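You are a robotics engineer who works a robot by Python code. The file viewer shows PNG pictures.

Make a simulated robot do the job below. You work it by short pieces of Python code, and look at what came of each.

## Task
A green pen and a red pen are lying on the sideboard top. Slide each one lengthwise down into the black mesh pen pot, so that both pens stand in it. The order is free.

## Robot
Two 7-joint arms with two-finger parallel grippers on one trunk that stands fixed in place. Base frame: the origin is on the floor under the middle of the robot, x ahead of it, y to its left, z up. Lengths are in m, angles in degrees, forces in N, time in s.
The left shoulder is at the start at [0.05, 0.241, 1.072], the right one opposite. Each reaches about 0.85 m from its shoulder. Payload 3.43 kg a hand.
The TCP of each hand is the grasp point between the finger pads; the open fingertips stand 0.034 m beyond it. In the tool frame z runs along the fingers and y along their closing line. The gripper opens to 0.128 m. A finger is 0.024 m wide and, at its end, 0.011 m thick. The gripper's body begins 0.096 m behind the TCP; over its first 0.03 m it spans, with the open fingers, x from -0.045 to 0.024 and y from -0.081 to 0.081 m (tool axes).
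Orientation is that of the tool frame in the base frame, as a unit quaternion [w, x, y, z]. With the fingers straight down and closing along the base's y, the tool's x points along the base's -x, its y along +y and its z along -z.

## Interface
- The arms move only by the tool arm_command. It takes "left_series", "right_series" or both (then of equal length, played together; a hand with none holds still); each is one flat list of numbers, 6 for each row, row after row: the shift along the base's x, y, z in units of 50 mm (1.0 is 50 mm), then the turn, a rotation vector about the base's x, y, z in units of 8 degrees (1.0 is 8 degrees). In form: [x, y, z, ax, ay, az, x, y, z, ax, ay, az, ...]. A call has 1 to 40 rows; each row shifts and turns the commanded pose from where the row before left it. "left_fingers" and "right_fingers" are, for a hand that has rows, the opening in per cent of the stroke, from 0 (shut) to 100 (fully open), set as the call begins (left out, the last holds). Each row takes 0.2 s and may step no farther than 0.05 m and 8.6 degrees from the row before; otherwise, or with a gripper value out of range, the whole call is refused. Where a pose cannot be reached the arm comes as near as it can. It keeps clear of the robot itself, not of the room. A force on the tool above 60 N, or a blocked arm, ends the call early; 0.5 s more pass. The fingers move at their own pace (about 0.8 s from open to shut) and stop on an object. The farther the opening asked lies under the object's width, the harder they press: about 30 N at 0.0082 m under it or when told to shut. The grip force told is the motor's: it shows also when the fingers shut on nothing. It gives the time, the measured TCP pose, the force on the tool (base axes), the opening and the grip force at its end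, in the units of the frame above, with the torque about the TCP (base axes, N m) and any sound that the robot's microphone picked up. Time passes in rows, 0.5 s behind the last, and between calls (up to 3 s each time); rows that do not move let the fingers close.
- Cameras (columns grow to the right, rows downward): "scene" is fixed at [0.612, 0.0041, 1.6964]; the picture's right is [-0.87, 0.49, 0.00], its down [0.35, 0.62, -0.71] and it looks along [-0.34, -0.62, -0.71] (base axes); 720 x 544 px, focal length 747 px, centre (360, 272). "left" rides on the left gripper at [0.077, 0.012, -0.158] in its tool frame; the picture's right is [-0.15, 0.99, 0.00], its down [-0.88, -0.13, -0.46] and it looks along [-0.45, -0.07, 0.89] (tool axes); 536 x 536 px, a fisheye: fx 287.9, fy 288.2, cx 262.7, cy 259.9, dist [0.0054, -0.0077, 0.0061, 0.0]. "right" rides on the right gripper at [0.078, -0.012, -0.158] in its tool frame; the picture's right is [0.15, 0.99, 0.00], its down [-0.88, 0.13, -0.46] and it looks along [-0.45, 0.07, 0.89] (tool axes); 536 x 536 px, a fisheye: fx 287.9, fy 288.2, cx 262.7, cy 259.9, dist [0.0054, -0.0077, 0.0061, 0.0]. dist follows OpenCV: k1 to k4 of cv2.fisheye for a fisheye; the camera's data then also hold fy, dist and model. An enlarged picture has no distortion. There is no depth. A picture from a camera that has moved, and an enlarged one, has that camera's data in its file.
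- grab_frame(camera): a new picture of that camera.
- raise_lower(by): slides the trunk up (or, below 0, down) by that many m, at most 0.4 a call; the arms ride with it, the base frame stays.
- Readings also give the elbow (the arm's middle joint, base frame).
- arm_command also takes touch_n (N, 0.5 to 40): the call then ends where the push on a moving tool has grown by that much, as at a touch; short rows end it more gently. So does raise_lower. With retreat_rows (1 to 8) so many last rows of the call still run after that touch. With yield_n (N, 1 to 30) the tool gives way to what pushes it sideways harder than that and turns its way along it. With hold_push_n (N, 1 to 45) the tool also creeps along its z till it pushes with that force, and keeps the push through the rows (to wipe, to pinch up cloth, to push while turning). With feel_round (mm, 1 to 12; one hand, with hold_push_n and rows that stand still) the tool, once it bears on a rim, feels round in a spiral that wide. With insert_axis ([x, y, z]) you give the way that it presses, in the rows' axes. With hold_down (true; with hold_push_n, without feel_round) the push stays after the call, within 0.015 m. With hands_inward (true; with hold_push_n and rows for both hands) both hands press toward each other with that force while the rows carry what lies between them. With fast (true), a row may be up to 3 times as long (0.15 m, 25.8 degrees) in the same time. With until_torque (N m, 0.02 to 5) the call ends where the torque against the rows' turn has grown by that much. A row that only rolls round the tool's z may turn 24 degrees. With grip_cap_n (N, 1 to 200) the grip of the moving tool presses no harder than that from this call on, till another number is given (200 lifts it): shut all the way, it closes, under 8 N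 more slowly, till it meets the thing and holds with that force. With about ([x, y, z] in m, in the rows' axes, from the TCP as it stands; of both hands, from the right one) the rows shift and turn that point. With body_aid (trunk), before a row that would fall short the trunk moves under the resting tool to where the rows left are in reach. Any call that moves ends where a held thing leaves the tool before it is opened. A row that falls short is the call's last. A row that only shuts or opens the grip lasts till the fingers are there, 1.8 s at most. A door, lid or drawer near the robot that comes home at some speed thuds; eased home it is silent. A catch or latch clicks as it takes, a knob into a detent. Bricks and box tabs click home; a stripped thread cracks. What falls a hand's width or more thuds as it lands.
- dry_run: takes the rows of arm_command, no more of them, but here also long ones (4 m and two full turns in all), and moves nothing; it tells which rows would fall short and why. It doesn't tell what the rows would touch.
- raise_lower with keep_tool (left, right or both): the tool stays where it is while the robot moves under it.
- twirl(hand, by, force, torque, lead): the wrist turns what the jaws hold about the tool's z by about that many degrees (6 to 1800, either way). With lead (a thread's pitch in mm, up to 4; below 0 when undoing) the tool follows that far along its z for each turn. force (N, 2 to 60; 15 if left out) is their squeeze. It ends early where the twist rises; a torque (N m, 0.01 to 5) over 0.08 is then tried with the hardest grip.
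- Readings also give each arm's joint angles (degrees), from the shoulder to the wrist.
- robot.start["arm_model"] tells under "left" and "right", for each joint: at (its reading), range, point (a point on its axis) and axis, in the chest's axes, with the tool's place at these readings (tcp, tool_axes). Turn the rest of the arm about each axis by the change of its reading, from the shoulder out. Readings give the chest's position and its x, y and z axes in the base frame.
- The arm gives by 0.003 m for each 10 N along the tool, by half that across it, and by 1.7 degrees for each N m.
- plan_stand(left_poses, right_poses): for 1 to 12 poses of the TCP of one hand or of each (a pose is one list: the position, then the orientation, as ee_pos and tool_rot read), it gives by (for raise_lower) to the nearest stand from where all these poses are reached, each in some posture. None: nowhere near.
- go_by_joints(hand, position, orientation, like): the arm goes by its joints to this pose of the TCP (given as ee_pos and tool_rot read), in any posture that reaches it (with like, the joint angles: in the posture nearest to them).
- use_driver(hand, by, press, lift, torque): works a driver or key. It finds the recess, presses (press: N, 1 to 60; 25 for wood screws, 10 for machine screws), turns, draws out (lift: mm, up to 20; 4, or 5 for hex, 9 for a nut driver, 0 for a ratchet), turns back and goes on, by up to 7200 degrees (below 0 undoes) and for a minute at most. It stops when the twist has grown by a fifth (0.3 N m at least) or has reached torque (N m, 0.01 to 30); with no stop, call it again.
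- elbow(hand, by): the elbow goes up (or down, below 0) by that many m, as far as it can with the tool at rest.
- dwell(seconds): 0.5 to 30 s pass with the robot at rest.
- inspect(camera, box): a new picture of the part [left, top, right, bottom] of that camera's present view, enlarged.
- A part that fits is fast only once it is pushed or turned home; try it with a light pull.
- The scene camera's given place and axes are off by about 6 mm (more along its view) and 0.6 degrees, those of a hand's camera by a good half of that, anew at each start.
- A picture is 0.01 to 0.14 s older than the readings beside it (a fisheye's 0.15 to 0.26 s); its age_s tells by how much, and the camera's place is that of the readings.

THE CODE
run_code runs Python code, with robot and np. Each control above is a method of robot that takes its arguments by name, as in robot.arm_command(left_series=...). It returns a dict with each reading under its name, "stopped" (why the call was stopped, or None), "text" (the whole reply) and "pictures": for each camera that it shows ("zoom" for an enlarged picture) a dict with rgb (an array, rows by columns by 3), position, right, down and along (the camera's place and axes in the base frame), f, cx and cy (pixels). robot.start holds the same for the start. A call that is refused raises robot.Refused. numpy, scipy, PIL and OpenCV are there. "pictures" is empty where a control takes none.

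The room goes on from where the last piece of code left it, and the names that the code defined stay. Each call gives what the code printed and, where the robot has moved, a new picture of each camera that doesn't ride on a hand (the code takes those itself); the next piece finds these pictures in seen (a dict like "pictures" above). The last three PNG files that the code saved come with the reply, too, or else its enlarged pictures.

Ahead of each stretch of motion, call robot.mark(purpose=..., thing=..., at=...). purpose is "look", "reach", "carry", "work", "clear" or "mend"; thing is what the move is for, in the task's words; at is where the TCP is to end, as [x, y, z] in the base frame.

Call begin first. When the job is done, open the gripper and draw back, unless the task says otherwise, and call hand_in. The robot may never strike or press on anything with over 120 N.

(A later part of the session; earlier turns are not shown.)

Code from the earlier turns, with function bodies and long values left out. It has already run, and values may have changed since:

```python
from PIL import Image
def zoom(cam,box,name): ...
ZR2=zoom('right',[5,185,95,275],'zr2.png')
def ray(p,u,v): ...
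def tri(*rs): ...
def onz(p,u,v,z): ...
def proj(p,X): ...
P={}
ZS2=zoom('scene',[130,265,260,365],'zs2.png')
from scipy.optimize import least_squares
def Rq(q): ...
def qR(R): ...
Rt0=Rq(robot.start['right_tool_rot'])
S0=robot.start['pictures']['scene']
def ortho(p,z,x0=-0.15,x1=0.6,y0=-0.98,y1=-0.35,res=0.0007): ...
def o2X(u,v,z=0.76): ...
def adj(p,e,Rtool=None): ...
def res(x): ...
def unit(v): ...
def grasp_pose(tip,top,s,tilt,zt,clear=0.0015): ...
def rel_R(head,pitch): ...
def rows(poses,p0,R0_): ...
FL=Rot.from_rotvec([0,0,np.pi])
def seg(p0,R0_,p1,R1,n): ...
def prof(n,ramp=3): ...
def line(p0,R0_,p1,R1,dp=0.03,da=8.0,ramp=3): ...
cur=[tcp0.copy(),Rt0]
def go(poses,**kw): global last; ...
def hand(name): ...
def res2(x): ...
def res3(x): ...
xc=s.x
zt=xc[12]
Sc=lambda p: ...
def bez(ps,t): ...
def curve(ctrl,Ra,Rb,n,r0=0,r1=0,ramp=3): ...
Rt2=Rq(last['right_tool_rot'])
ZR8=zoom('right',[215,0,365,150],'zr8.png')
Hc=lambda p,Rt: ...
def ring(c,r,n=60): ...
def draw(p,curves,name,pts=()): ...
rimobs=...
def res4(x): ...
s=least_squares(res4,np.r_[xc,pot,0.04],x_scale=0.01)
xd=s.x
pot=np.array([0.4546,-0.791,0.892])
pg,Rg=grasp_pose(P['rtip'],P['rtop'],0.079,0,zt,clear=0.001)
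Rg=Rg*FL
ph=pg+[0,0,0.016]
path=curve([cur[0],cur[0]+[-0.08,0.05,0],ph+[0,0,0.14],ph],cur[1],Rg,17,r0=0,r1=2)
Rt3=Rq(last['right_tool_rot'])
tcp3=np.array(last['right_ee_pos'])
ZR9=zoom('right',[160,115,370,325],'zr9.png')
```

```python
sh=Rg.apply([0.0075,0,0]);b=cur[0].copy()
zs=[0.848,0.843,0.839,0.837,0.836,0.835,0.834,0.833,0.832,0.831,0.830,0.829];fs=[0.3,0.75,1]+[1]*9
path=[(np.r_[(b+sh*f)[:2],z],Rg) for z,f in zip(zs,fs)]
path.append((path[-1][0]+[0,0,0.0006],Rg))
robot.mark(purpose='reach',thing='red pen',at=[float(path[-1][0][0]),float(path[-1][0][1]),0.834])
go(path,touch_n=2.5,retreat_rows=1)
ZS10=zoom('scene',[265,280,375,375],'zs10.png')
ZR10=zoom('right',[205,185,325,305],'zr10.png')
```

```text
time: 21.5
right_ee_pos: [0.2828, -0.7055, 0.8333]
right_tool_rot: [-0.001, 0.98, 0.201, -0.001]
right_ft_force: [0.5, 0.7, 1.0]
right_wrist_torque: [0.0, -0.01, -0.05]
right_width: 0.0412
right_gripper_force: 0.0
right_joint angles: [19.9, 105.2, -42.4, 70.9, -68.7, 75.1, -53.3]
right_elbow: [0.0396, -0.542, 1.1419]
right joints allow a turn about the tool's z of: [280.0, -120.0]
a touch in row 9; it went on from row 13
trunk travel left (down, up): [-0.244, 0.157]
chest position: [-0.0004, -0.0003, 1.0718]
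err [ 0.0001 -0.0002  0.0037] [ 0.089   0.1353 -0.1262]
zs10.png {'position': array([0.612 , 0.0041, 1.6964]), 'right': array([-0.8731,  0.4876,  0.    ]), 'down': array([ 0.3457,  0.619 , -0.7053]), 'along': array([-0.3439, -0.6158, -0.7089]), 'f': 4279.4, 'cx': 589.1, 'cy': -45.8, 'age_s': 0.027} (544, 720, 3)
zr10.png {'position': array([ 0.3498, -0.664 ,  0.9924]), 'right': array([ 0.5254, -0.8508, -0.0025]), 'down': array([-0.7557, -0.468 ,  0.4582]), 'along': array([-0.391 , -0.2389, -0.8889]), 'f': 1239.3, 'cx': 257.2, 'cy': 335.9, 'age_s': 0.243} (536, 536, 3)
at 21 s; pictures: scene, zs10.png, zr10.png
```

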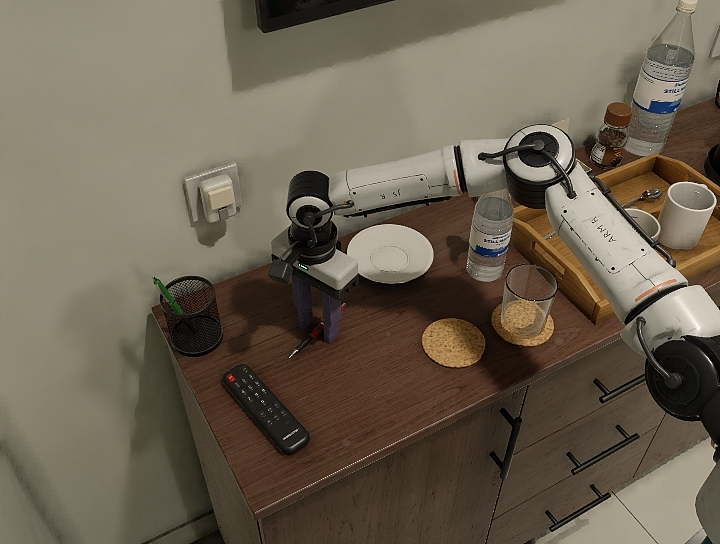

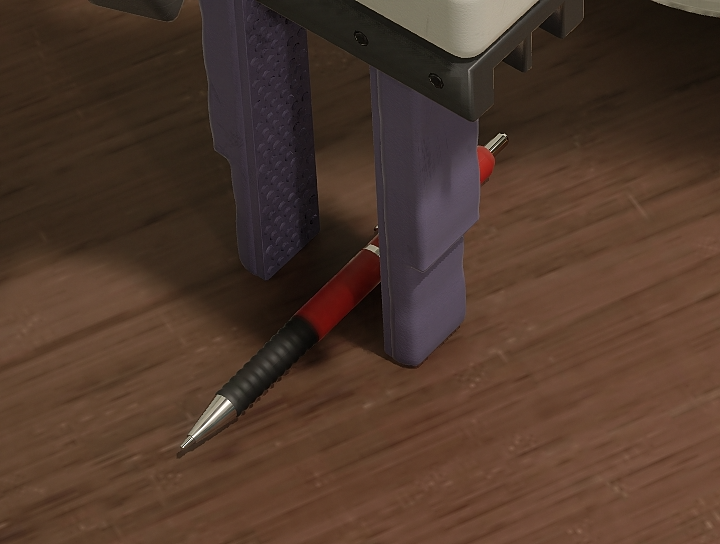

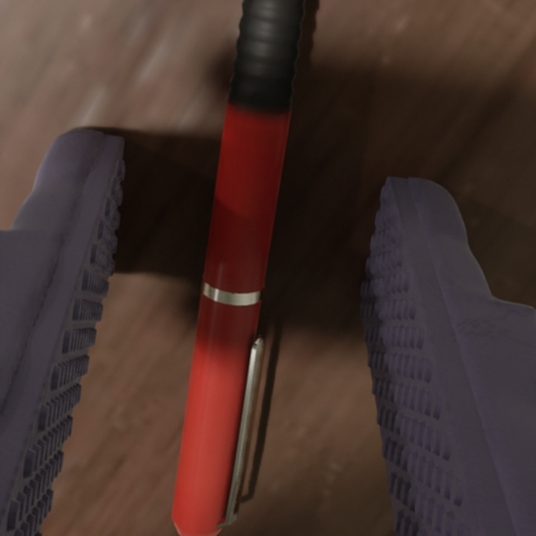

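```python
cur[:]=[np.array(last['right_ee_pos']),Rq(last['right_tool_rot'])]
go([tuple(cur)],right_fingers=0,grip_cap_n=15)
ZS11=zoom('scene',[265,280,375,375],'zs11.png')
ZR11=zoom('right',[160,115,370,325],'zr11.png')
tcpG=np.array(last['right_ee_pos']);RtG=Rq(last['right_tool_rot'])
ZS12=zoom('scene',[130,265,260,365],'zs12.png')
```

```text
time: 23.4
right_ee_pos: [0.2828, -0.7054, 0.8334]
right_tool_rot: [-0.002, 0.98, 0.201, -0.001]
right_ft_force: [0.4, -0.4, 0.7]
right_mean force: [0.07, 0.13, -0.11]
right_wrist_torque: [0.0, 0.01, -0.03]
right_width: 0.009
right_gripper_force: 19.6
right_joint angles: [19.8, 105.2, -42.4, 70.9, -68.8, 75.1, -53.3]
right_elbow: [0.0396, -0.542, 1.1419]
right joints allow a turn about the tool's z of: [280.0, -120.0]
trunk travel left (down, up): [-0.244, 0.157]
chest position: [-0.0004, -0.0003, 1.0718]
err [0.     0.0001 0.0001] [ 0.1122  0.023  -0.0001]
zs11.png {'position': array([0.612 , 0.0041, 1.6964]), 'right': array([-0.8731,  0.4876,  0.    ]), 'down': array([ 0.3457,  0.619 , -0.7053]), 'along': array([-0.3439, -0.6158, -0.7089]), 'f': 4279.4, 'cx': 589.1, 'cy': -45.8, 'age_s': 0.017} (544, 720, 3)
zr11.png {'position': array([ 0.35  , -0.6639,  0.9924]), 'right': array([ 0.5251, -0.8511, -0.0028]), 'down': array([-0.7556, -0.4677,  0.4586]), 'along': array([-0.3917, -0.2388, -0.8886]), 'f': 638.6, 'cx': 261.3, 'cy': 375.9, 'age_s': 0.233} (536, 536, 3)
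zs12.png {'position': array([0.612 , 0.0041, 1.6964]), 'right': array([-0.8731,  0.4876,  0.    ]), 'down': array([ 0.3457,  0.619 , -0.7053]), 'along': array([-0.3439, -0.6158, -0.7089]), 'f': 4065.4, 'cx': 1257.6, 'cy': 38.1, 'age_s': 0.017} (544, 720, 3)
at 23 s; pictures: scene, zs11.png, zr11.png, zs12.png
```

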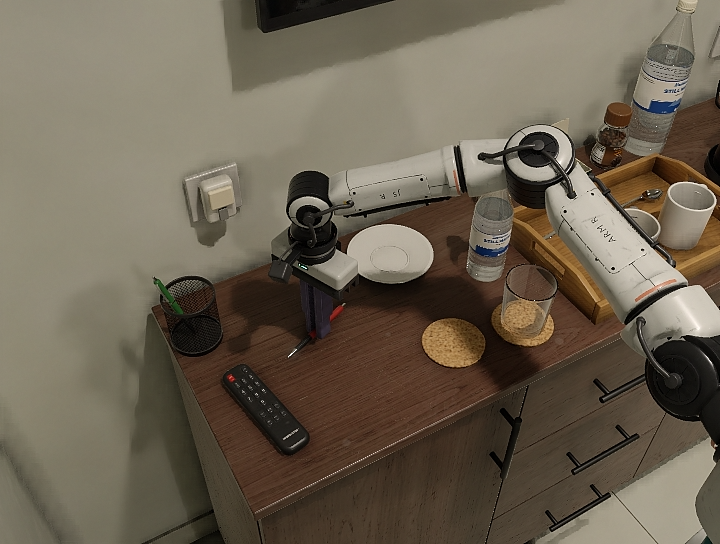

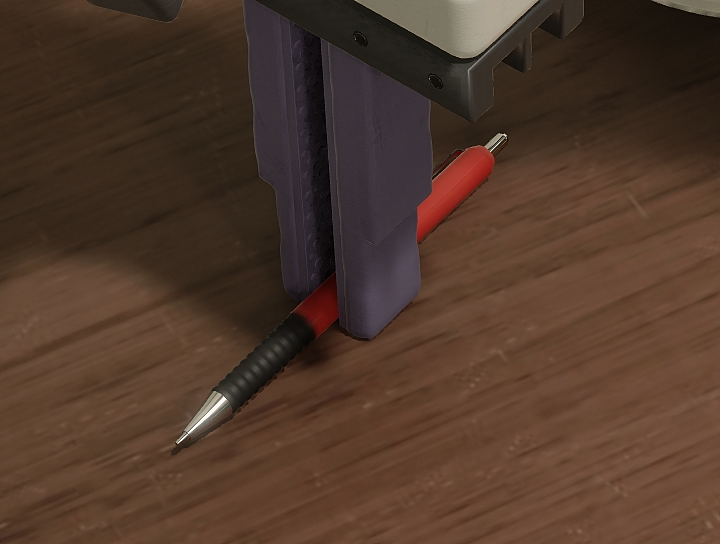

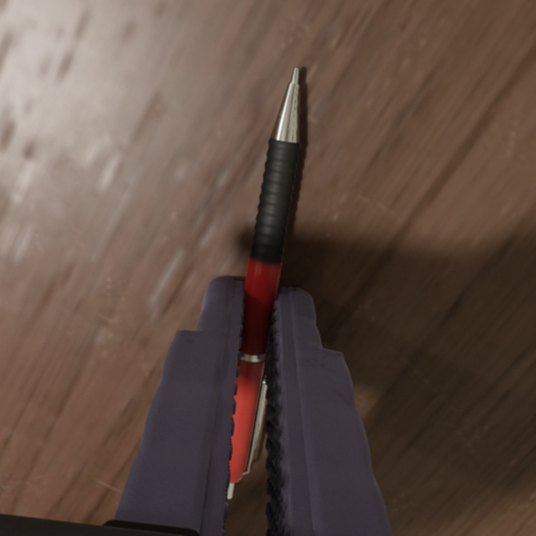

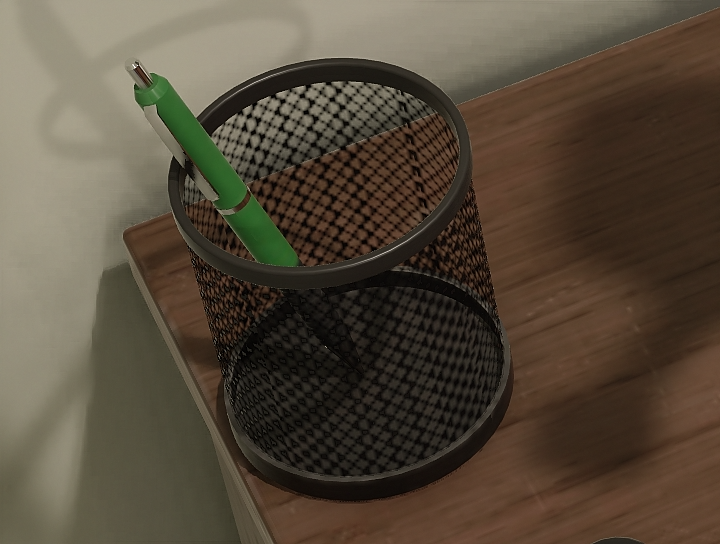

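```python
tipT=np.array([0.0755,0,0.0285]);dT=np.array([1.,0,0])
print(RtG.inv().apply(onz(Sc(ZS11),177,442,0.8052)-tcpG))
Rr=rel_R(-90,18)*FL;ax=Rr.apply(dT)
edge=np.array([pot[0]-0.009,pot[1]-0.007,0.889]);tip_end=edge+ax*0.0635;tip_above=tip_end-ax*0.095
pa=tip_above-Rr.apply(tipT);pf=tip_end-Rr.apply(tipT);print(tip_end,tip_above,pa,pf)
path=curve([cur[0],cur[0]+[0,0,0.13],pa+[-0.09,0.045,0.015],pa],cur[1],Rr,16,r0=1,r1=0)
for p,R in path:
    t=p+R.apply(tipT);print(t,round(np.linalg.norm((t-pot)[:2]),3),t-R.apply(dT)*0.141)
rw=np.array(rows(path,*cur)).reshape(-1,6);print(np.linalg.norm(rw[:,:3],axis=1).max(),np.linalg.norm(rw[:,3:],axis=1).max())
d=robot.dry_run(right_series=rows(path+[(pf,Rr)],*cur))['text'];print(d)
ok=all((p+R.apply(tipT))[2]>0.912 or np.linalg.norm((p+R.apply(tipT)-pot)[:2])>0.07 for p,R in path)
if 'every row' in d and ok:
    robot.mark(purpose='carry',thing='red pen',at=list(map(float,pf)))
    go(path)
    R4=hand('r4.png');Rt4=Rq(last['right_tool_rot']);tcp4=np.array(last['right_ee_pos'])
    ZR13=zoom('right',[160,115,370,325],'zr13.png')
```

```text
[0.0702 0.0028 0.0281]
[ 0.4456 -0.7784  0.8286] [ 0.4456 -0.8077  0.919 ] [ 0.4456 -0.804   0.9996] [ 0.4456 -0.7746  0.9092]
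[ 0.3522 -0.6758  0.8098] 0.154 [ 0.2226 -0.7313  0.81  ]
[ 0.3516 -0.6754  0.8207] 0.155 [ 0.2231 -0.7333  0.8238]
[ 0.3509 -0.6752  0.8365] 0.155 [ 0.2254 -0.7386  0.8469]
[ 0.3502 -0.6761  0.852 ] 0.155 [ 0.2304 -0.7471  0.8743]
[ 0.3506 -0.6792  0.8663] 0.153 [ 0.2386 -0.757   0.902 ]
[ 0.3529 -0.6848  0.8798] 0.147 [ 0.2499 -0.7676  0.9289]
[ 0.3574 -0.693   0.8919] 0.138 [ 0.2645 -0.7787  0.9544]
[ 0.364  -0.7035  0.9023] 0.126 [ 0.2821 -0.7902  0.9775]
[ 0.3726 -0.7161  0.9106] 0.111 [ 0.3024 -0.8017  0.998 ]
[ 0.3829 -0.7303  0.9166] 0.094 [ 0.325  -0.8128  1.0152]
[ 0.3946 -0.7458  0.9204] 0.075 [ 0.3492 -0.8232  1.0291]
[ 0.4073 -0.7621  0.9222] 0.055 [ 0.3746 -0.8326  1.0398]
[ 0.4209 -0.7789  0.9222] 0.036 [ 0.4007 -0.8408  1.0473]
[ 0.4338 -0.7942  0.9209] 0.021 [ 0.4245 -0.8469  1.0514]
[ 0.4421 -0.8038  0.9196] 0.018 [ 0.4394 -0.8501  1.0528]
[ 0.4456 -0.8077  0.919 ] 0.019 [ 0.4456 -0.8513  1.0531]
0.43897142365570346 0.958063550282152
every row is in reach
time: 27.1
right_ee_pos: [0.4462, -0.8048, 1.0006]
right_tool_rot: [0.414, 0.573, 0.574, -0.414]
right_ft_force: [-0.4, -0.3, -0.8]
right_wrist_torque: [0.03, 0.0, 0.02]
right_width: 0.009
right_gripper_force: 19.3
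right_joint angles: [-41.0, 130.8, -4.7, 71.0, -119.8, 63.8, -64.7]
right_elbow: [0.1971, -0.4798, 1.2076]
right joints allow a turn about the tool's z of: [250.0, -110.0]
trunk travel left (down, up): [-0.244, 0.157]
chest position: [-0.0004, -0.0003, 1.0718]
err [ 0.0006 -0.0008  0.001 ] [0.3502 0.0476 0.0655]
zr13.png {'position': array([ 0.4337, -0.6287,  0.9761]), 'right': array([ 0.9889,  0.0499, -0.1397]), 'down': array([0.1305, 0.1561, 0.979 ]), 'along': array([ 0.0706, -0.9865,  0.1479]), 'f': 638.6, 'cx': 261.3, 'cy': 375.9, 'age_s': 0.23} (536, 536, 3)
at 27 s; pictures: scene, r4.png, zr13.png
```

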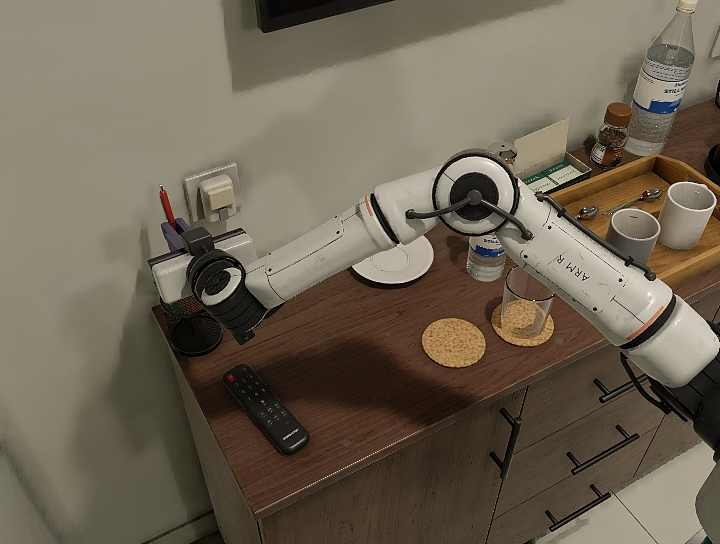

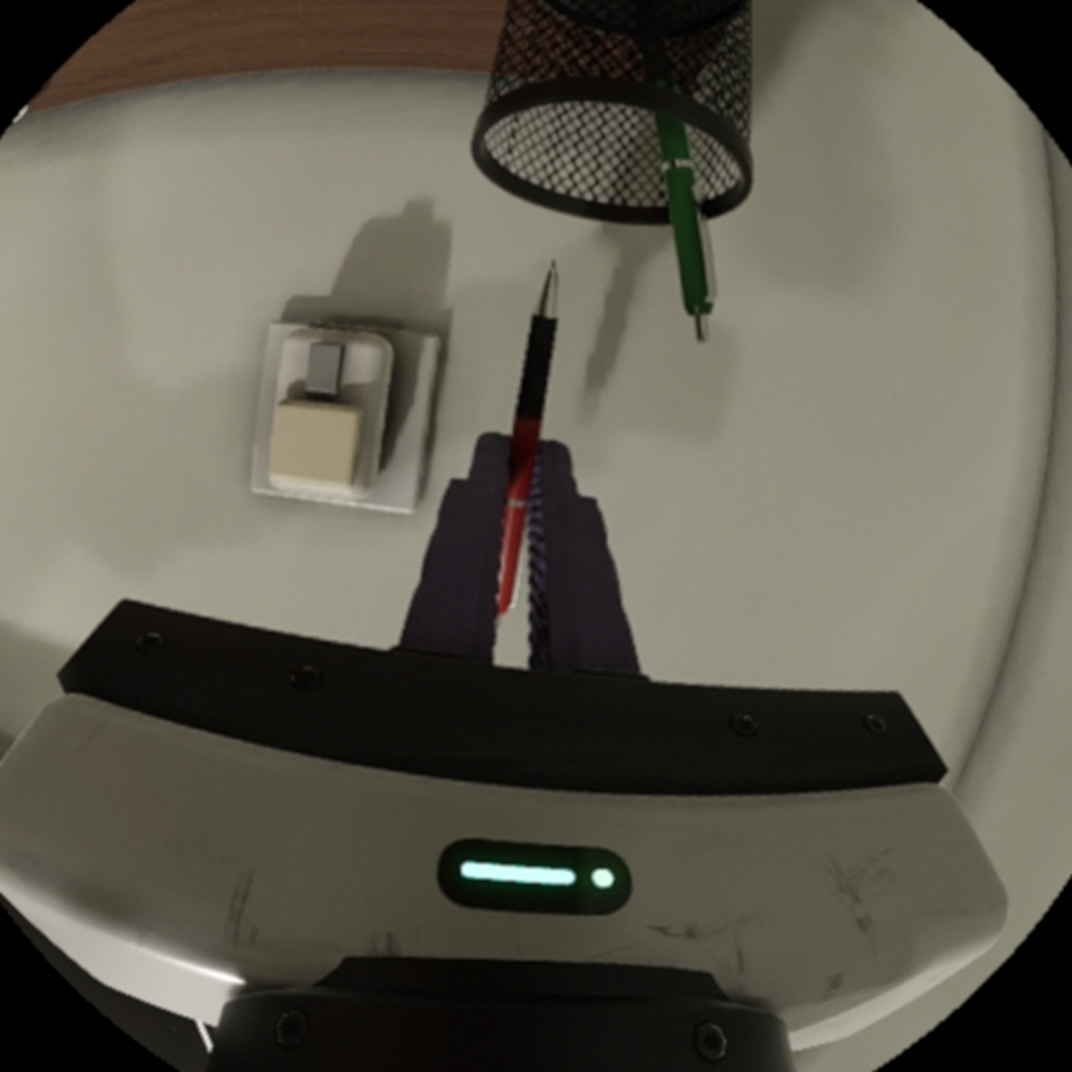

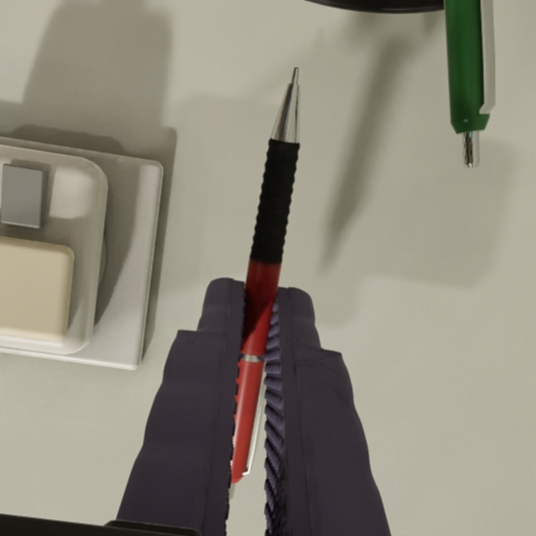

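```python
uv4=np.array([(476,148),(520,103),(600,97),(680,111),(730,143),(749,183),(720,211),(650,222),(580,213),(510,187)])/2
for e in (np.zeros(6),xc[6:12],xd[6:12]):
    def f(c):
        a=[np.linalg.norm(onz(adj(R4,e,Rt4),*uv,c[2])[:2]-c[:2])-c[3] for uv in uv4]
        a+=[np.linalg.norm(onz(adj(ZR8,e,Rt2),*uv,c[2])[:2]-c[:2])-c[3] for uv in rimobs[0][2]]
        return a+[(c[3]-0.04)*3]
    c=least_squares(f,np.r_[pot,0.04]);o,d=ray(adj(ZR13,e,Rt4),296,68);n=Rt4.apply([0,0,1]);t=o+d*((tcp4+n*0.0285-o)@n)/(d@n)
    print(c.x,np.abs(c.fun).max().round(4),'tip',t)
```

```text
[ 0.4557 -0.788   0.8936  0.0399] 0.0012 tip [ 0.4441 -0.8081  0.9199]
[ 0.4551 -0.7889  0.8911  0.0402] 0.0018 tip [ 0.4437 -0.8074  0.9179]
[ 0.455  -0.7924  0.8913  0.0401] 0.0014 tip [ 0.4435 -0.8078  0.919 ]
at 27 s; pictures: none, as the robot has not moved
```

```python
pf=pf+[0.001,0.0025,0]
robot.mark(purpose='carry',thing='red pen',at=list(map(float,pf)))
go(line(*cur,pf,Rr,dp=0.012,ramp=2),touch_n=3)
R5=hand('r5.png');Rt5=Rq(last['right_tool_rot']);tcp5=np.array(last['right_ee_pos'])
ZR14=zoom('right',[170,60,410,300],'zr14.png')
ZS14=zoom('scene',[110,230,330,430],'zs14.png')
```

```text
time: 31.5
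right_ee_pos: [0.4455, -0.7729, 0.9117]
right_tool_rot: [0.415, 0.573, 0.573, -0.414]
right_ft_force: [0.2, 0.5, 0.7]
right_wrist_torque: [-0.02, 0.01, -0.02]
right_width: 0.009
right_gripper_force: 19.4
right_joint angles: [-53.6, 131.3, -0.4, 75.3, -123.8, 66.3, -50.2]
right_elbow: [0.2245, -0.4724, 1.1781]
right joints allow a turn about the tool's z of: [230.0, -130.0]
trunk travel left (down, up): [-0.244, 0.157]
chest position: [-0.0004, -0.0003, 1.0714]
err [-0.0011 -0.0008  0.0025] [ 0.2371 -0.0655  0.0476]
zr14.png {'position': array([ 0.4332, -0.5971,  0.8865]), 'right': array([ 0.989 ,  0.0492, -0.1393]), 'down': array([0.1299, 0.1596, 0.9785]), 'along': array([ 0.0704, -0.986 ,  0.1515]), 'f': 490.6, 'cx': 197.4, 'cy': 459.4, 'age_s': 0.219} (536, 536, 3)
zs14.png {'position': array([0.612 , 0.0041, 1.6964]), 'right': array([-0.8731,  0.4876,  0.    ]), 'down': array([ 0.3457,  0.619 , -0.7053]), 'along': array([-0.3439, -0.6158, -0.7089]), 'f': 2032.7, 'cx': 740.8, 'cy': 114.2, 'age_s': 0.036} (544, 720, 3)
at 32 s; pictures: scene, r5.png, zr14.png, zs14.png
```

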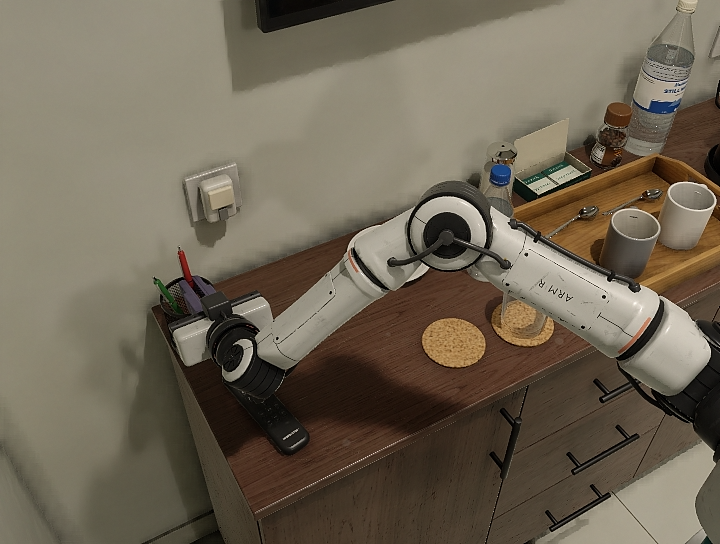

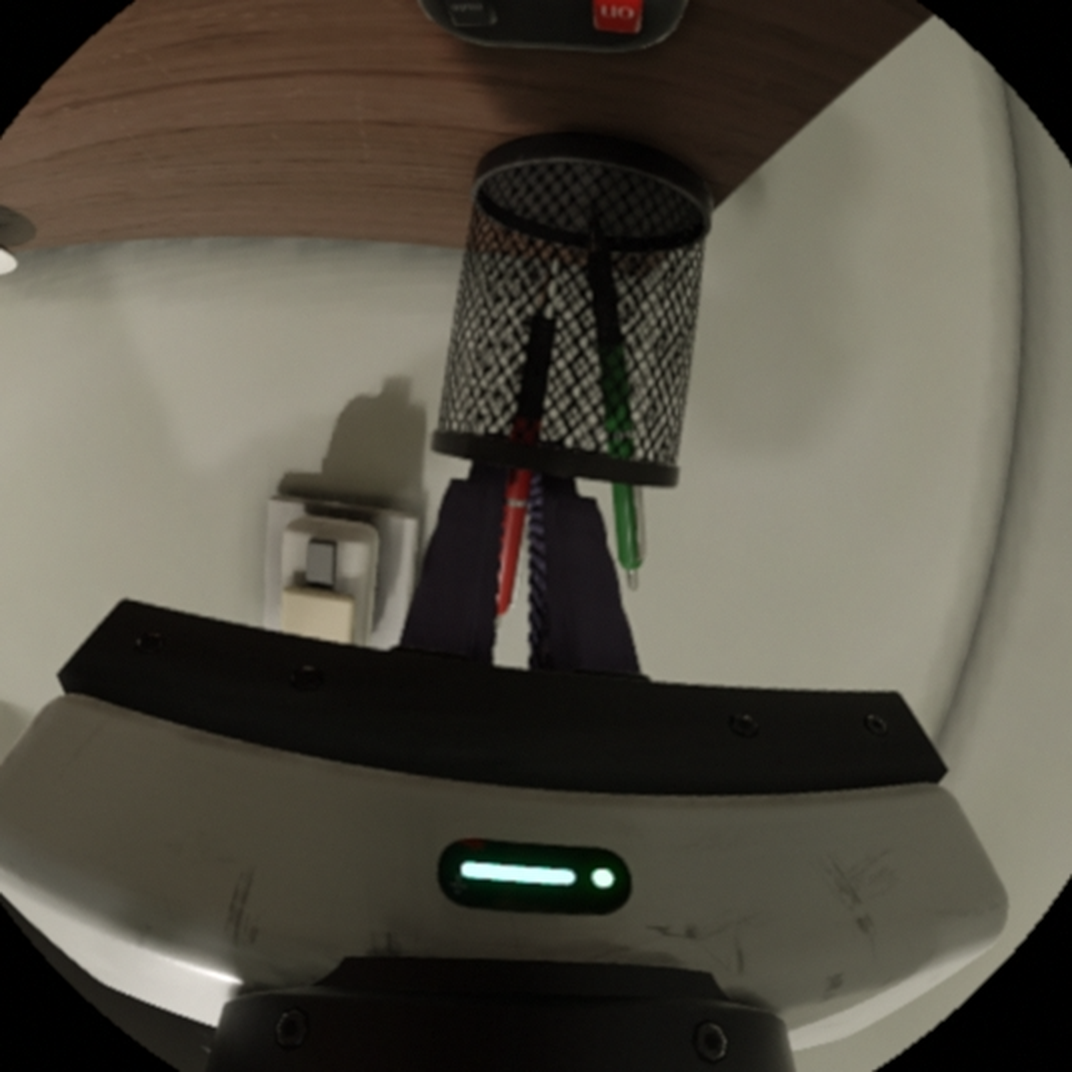

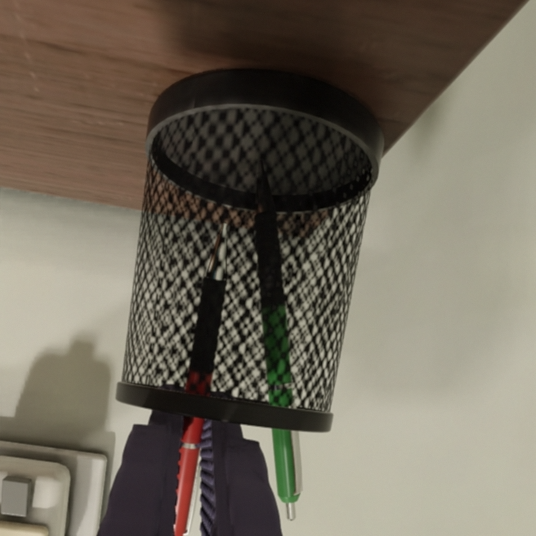

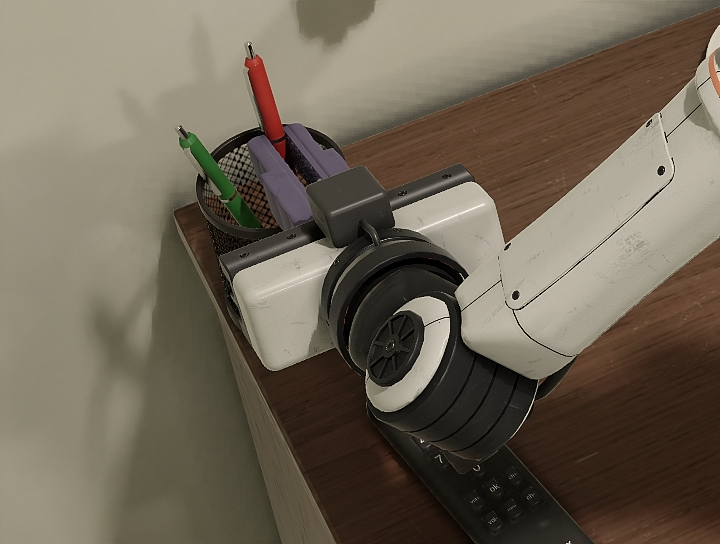

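```python
pb=pf+np.array([-0.015,0.10,0.085])
robot.mark(purpose='clear',thing='red pen',at=list(map(float,pb)))
go([tuple(cur)],right_fingers=15)
ZR15=zoom('right',[170,60,410,300],'zr15.png')
ZS15=zoom('scene',[130,235,290,365],'zs15.png')
print(robot.dry_run(right_series=rows([(pb,Rr)],*cur))['text'])
```

```text
time: 32.0
right_ee_pos: [0.4456, -0.7728, 0.9117]
right_tool_rot: [0.415, 0.573, 0.573, -0.414]
right_ft_force: [-1.1, -0.2, -0.4]
right_mean force: [0.3, 0.25, -0.19]
right_wrist_torque: [-0.01, 0.02, -0.02]
right_width: 0.0189
right_gripper_force: 0.1
right_joint angles: [-53.6, 131.3, -0.4, 75.3, -123.8, 66.3, -50.1]
right_elbow: [0.2245, -0.4724, 1.1781]
right joints allow a turn about the tool's z of: [230.0, -130.0]
trunk travel left (down, up): [-0.244, 0.157]
chest position: [-0.0004, -0.0003, 1.0714]
err [-0.001  -0.0007  0.0025] [ 0.2371 -0.0655  0.0476]
zr15.png {'position': array([ 0.4333, -0.597 ,  0.8865]), 'right': array([ 0.989 ,  0.0493, -0.1392]), 'down': array([0.1298, 0.1596, 0.9786]), 'along': array([ 0.0705, -0.9859,  0.1515]), 'f': 490.6, 'cx': 197.4, 'cy': 459.4, 'age_s': 0.238} (536, 536, 3)
zs15.png {'position': array([0.612 , 0.0041, 1.6964]), 'right': array([-0.8731,  0.4876,  0.    ]), 'down': array([ 0.3457,  0.619 , -0.7053]), 'along': array([-0.3439, -0.6158, -0.7089]), 'f': 3127.2, 'cx': 987.7, 'cy': 154.8, 'age_s': 0.022} (544, 720, 3)
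every row is in reach
at 32 s; pictures: scene, zr15.png, zs15.png
```

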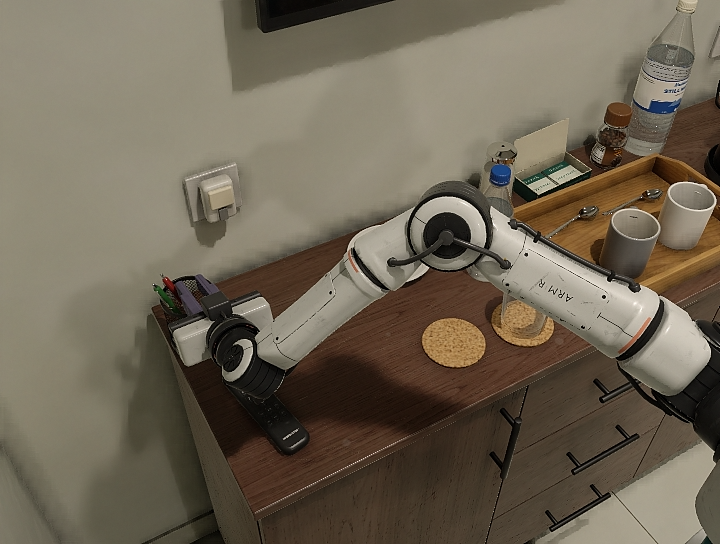

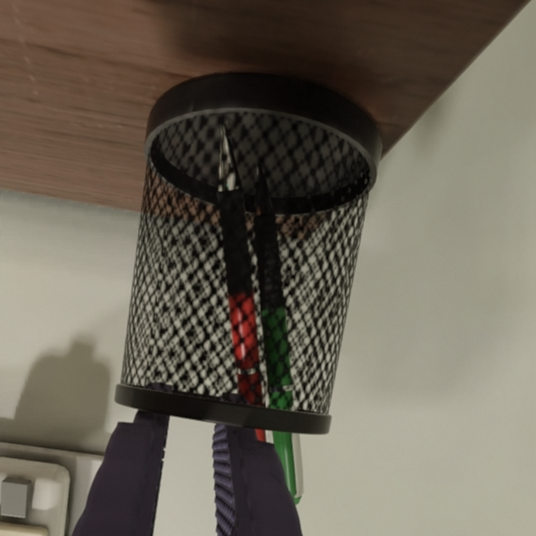

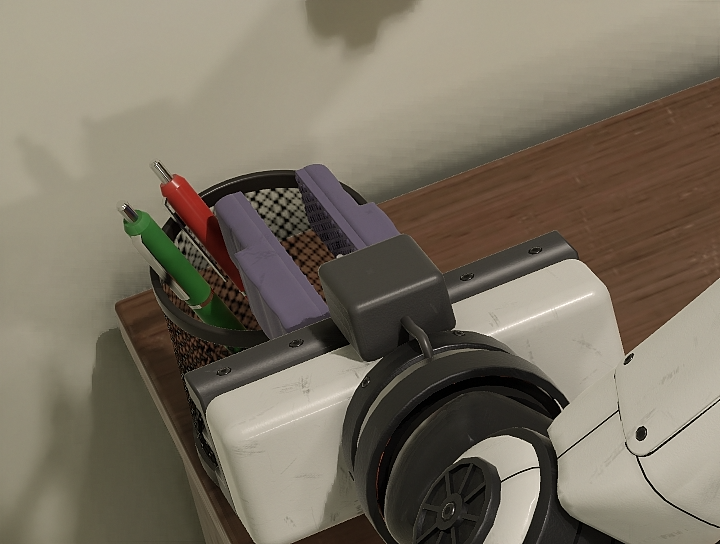

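```python
p1=pf+np.array([-0.005,0.045,0.05]);pb=pf+np.array([-0.06,0.14,0.11])
print(robot.dry_run(right_series=rows([(p1,Rr),(pb,rel_R(-80,30)*FL)],*cur))['text'])
robot.mark(purpose='clear',thing='red pen',at=list(map(float,pb)))
go(line(*cur,p1,Rr,dp=0.025,ramp=2))
if 'every row' in robot.dry_run(right_series=rows([(pb,rel_R(-80,30)*FL)],*cur))['text']:
    go(line(*cur,pb,rel_R(-80,30)*FL,dp=0.035,ramp=2),right_fingers=100)
R6=hand('r6.png')
ZS16=zoom('scene',[130,265,260,365],'zs16.png')
S6=robot.grab_frame(camera='scene')['pictures']['scene']
Image.fromarray(S6['rgb']//2+S0['rgb']//2).resize((1440,1088),Image.LANCZOS).save('blend2.png')
```

```text
every row is in reach
time: 33.6
right_ee_pos: [0.4394, -0.7291, 0.9588]
right_tool_rot: [0.415, 0.573, 0.573, -0.414]
right_ft_force: [0.6, 0.3, 0.0]
right_wrist_torque: [-0.03, -0.01, 0.02]
right_width: 0.0189
right_gripper_force: 0.1
right_joint angles: [-41.3, 134.0, -3.5, 86.6, -122.0, 73.2, -51.2]
right_elbow: [0.2073, -0.4667, 1.2215]
right joints allow a turn about the tool's z of: [240.0, -120.0]
trunk travel left (down, up): [-0.244, 0.157]
chest position: [-0.0004, -0.0003, 1.0714]
err [-0.0022 -0.002  -0.0004] [ 0.2371 -0.0655  0.0476]
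time: 35.2
right_ee_pos: [0.3871, -0.6304, 1.0205]
right_tool_rot: [0.382, 0.556, 0.664, -0.322]
right_ft_force: [0.4, 0.6, 0.1]
right_wrist_torque: [0.02, -0.01, -0.02]
right_width: 0.1278
right_gripper_force: 0.1
right_joint angles: [-4.4, 131.5, -11.4, 115.2, -116.8, 78.5, -63.4]
right_elbow: [0.0853, -0.4771, 1.2698]
right joints allow a turn about the tool's z of: [260.0, -110.0]
trunk travel left (down, up): [-0.244, 0.157]
chest position: [-0.0004, -0.0003, 1.0717]
err [0.0005 0.0017 0.0013] [0.0113 0.1668 0.0241]
zs16.png {'position': array([0.612 , 0.0041, 1.6964]), 'right': array([-0.8731,  0.4876,  0.    ]), 'down': array([ 0.3457,  0.619 , -0.7053]), 'along': array([-0.3439, -0.6158, -0.7089]), 'f': 4065.4, 'cx': 1257.6, 'cy': 38.1, 'age_s': 0.026} (544, 720, 3)
at 35 s; pictures: scene, r6.png, zs16.png, blend2.png
```

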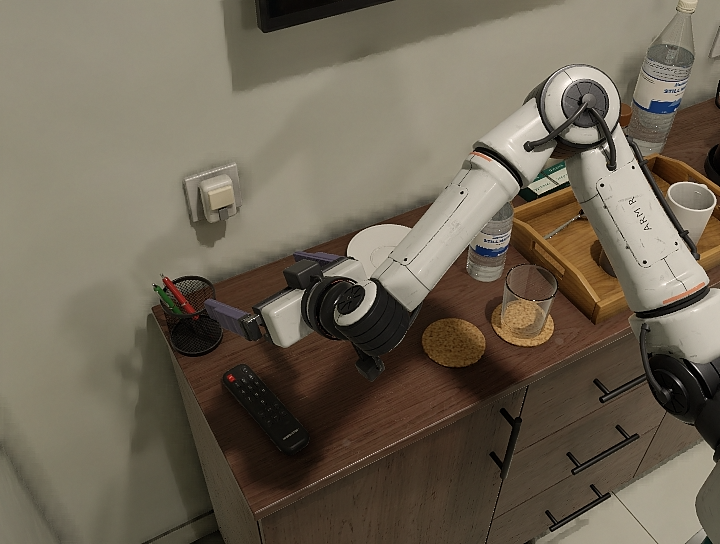

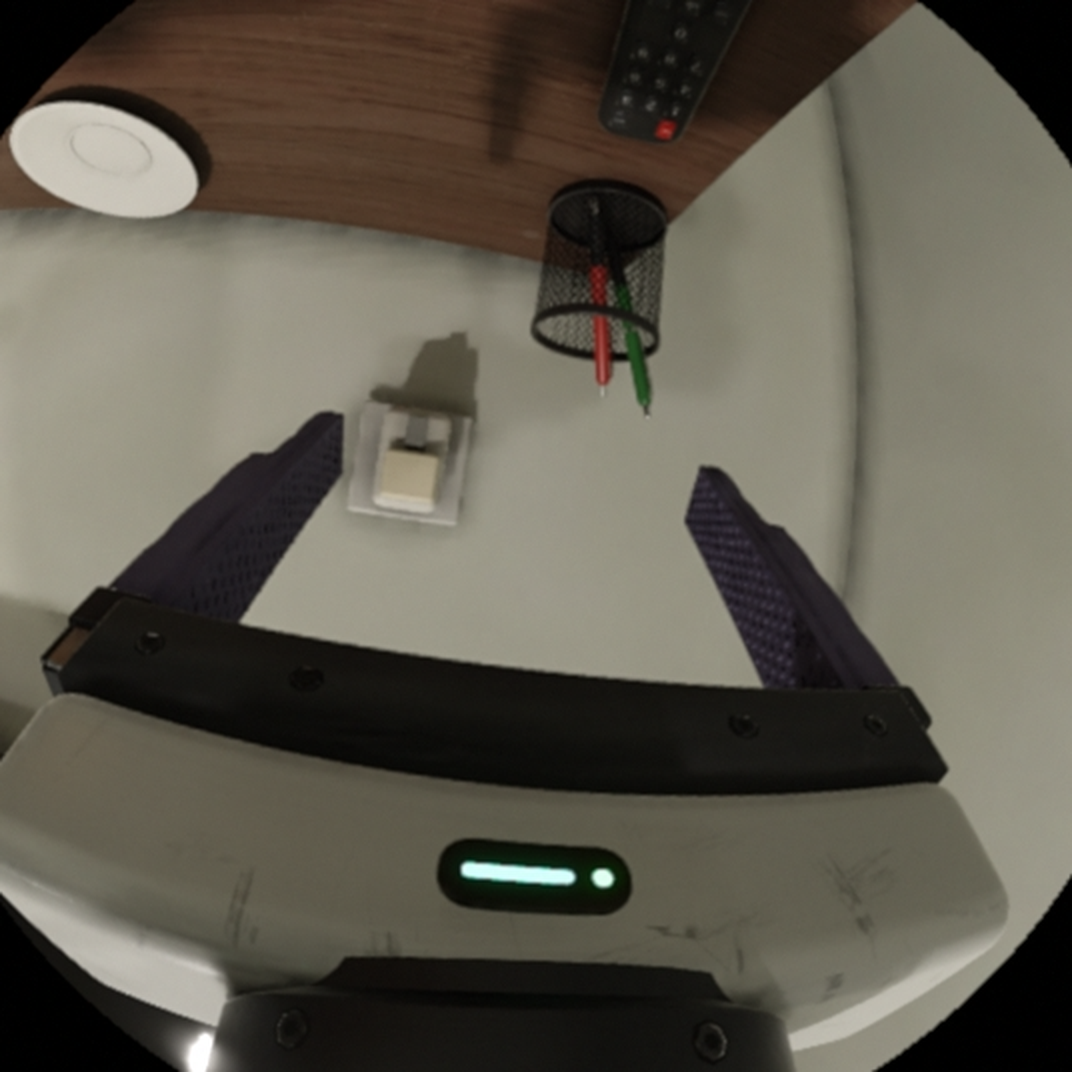

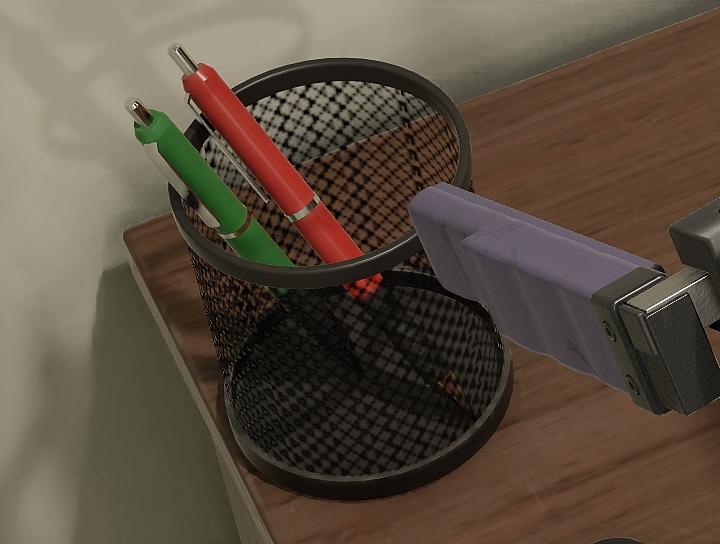

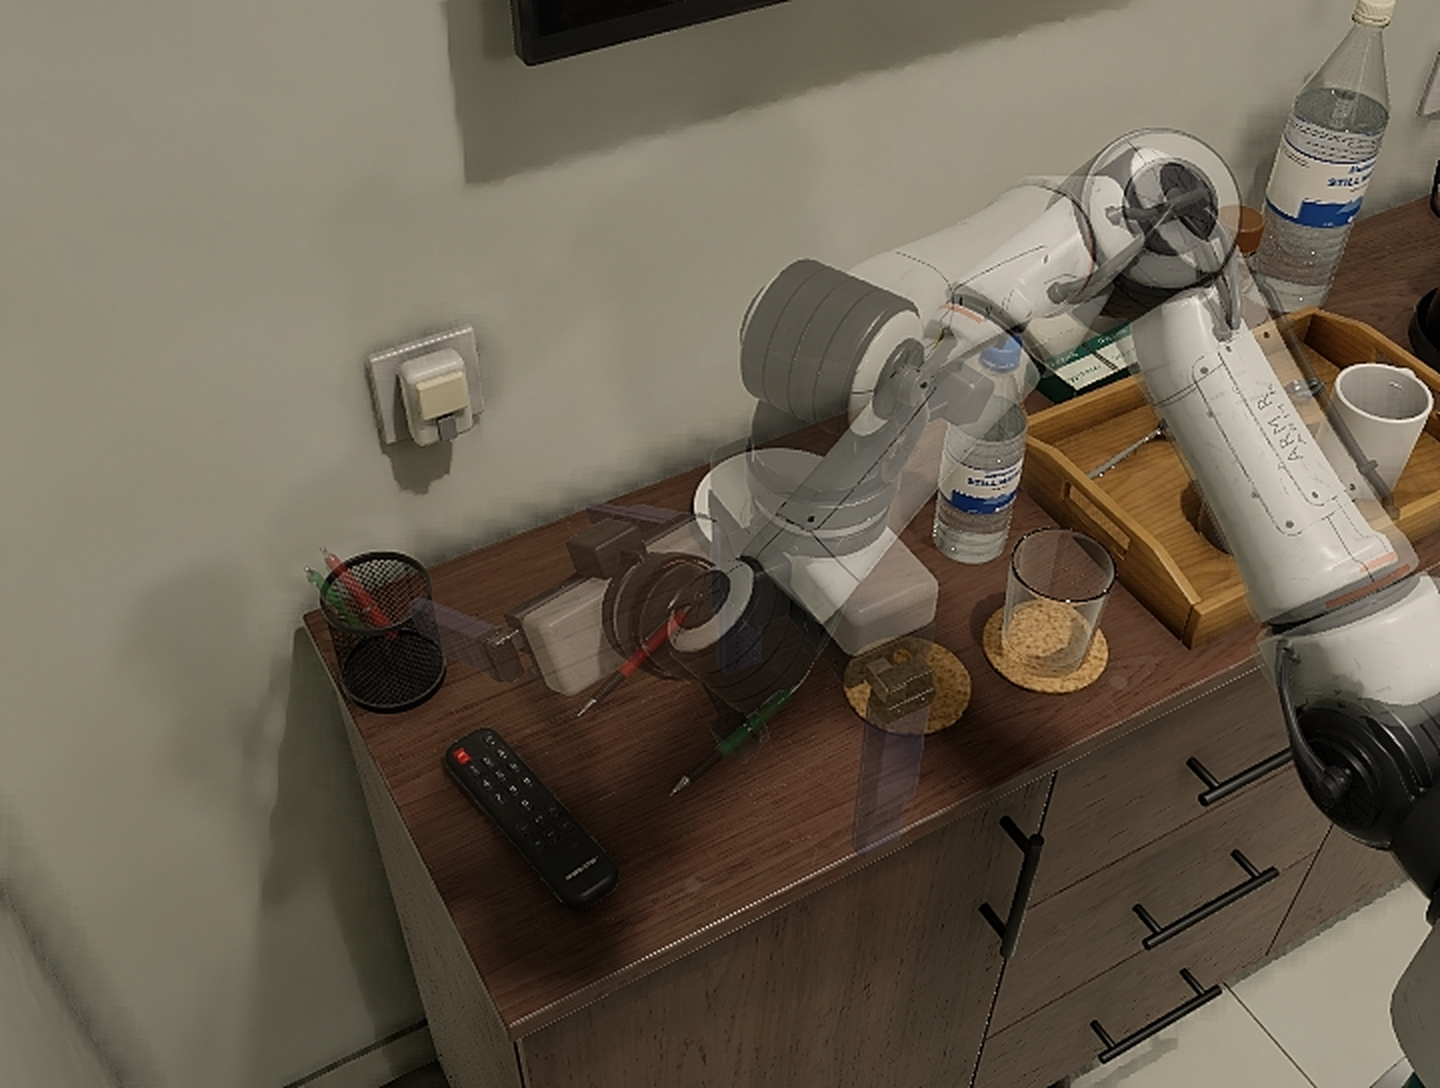

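Request:
hand_in()

```text
Handed in.
```

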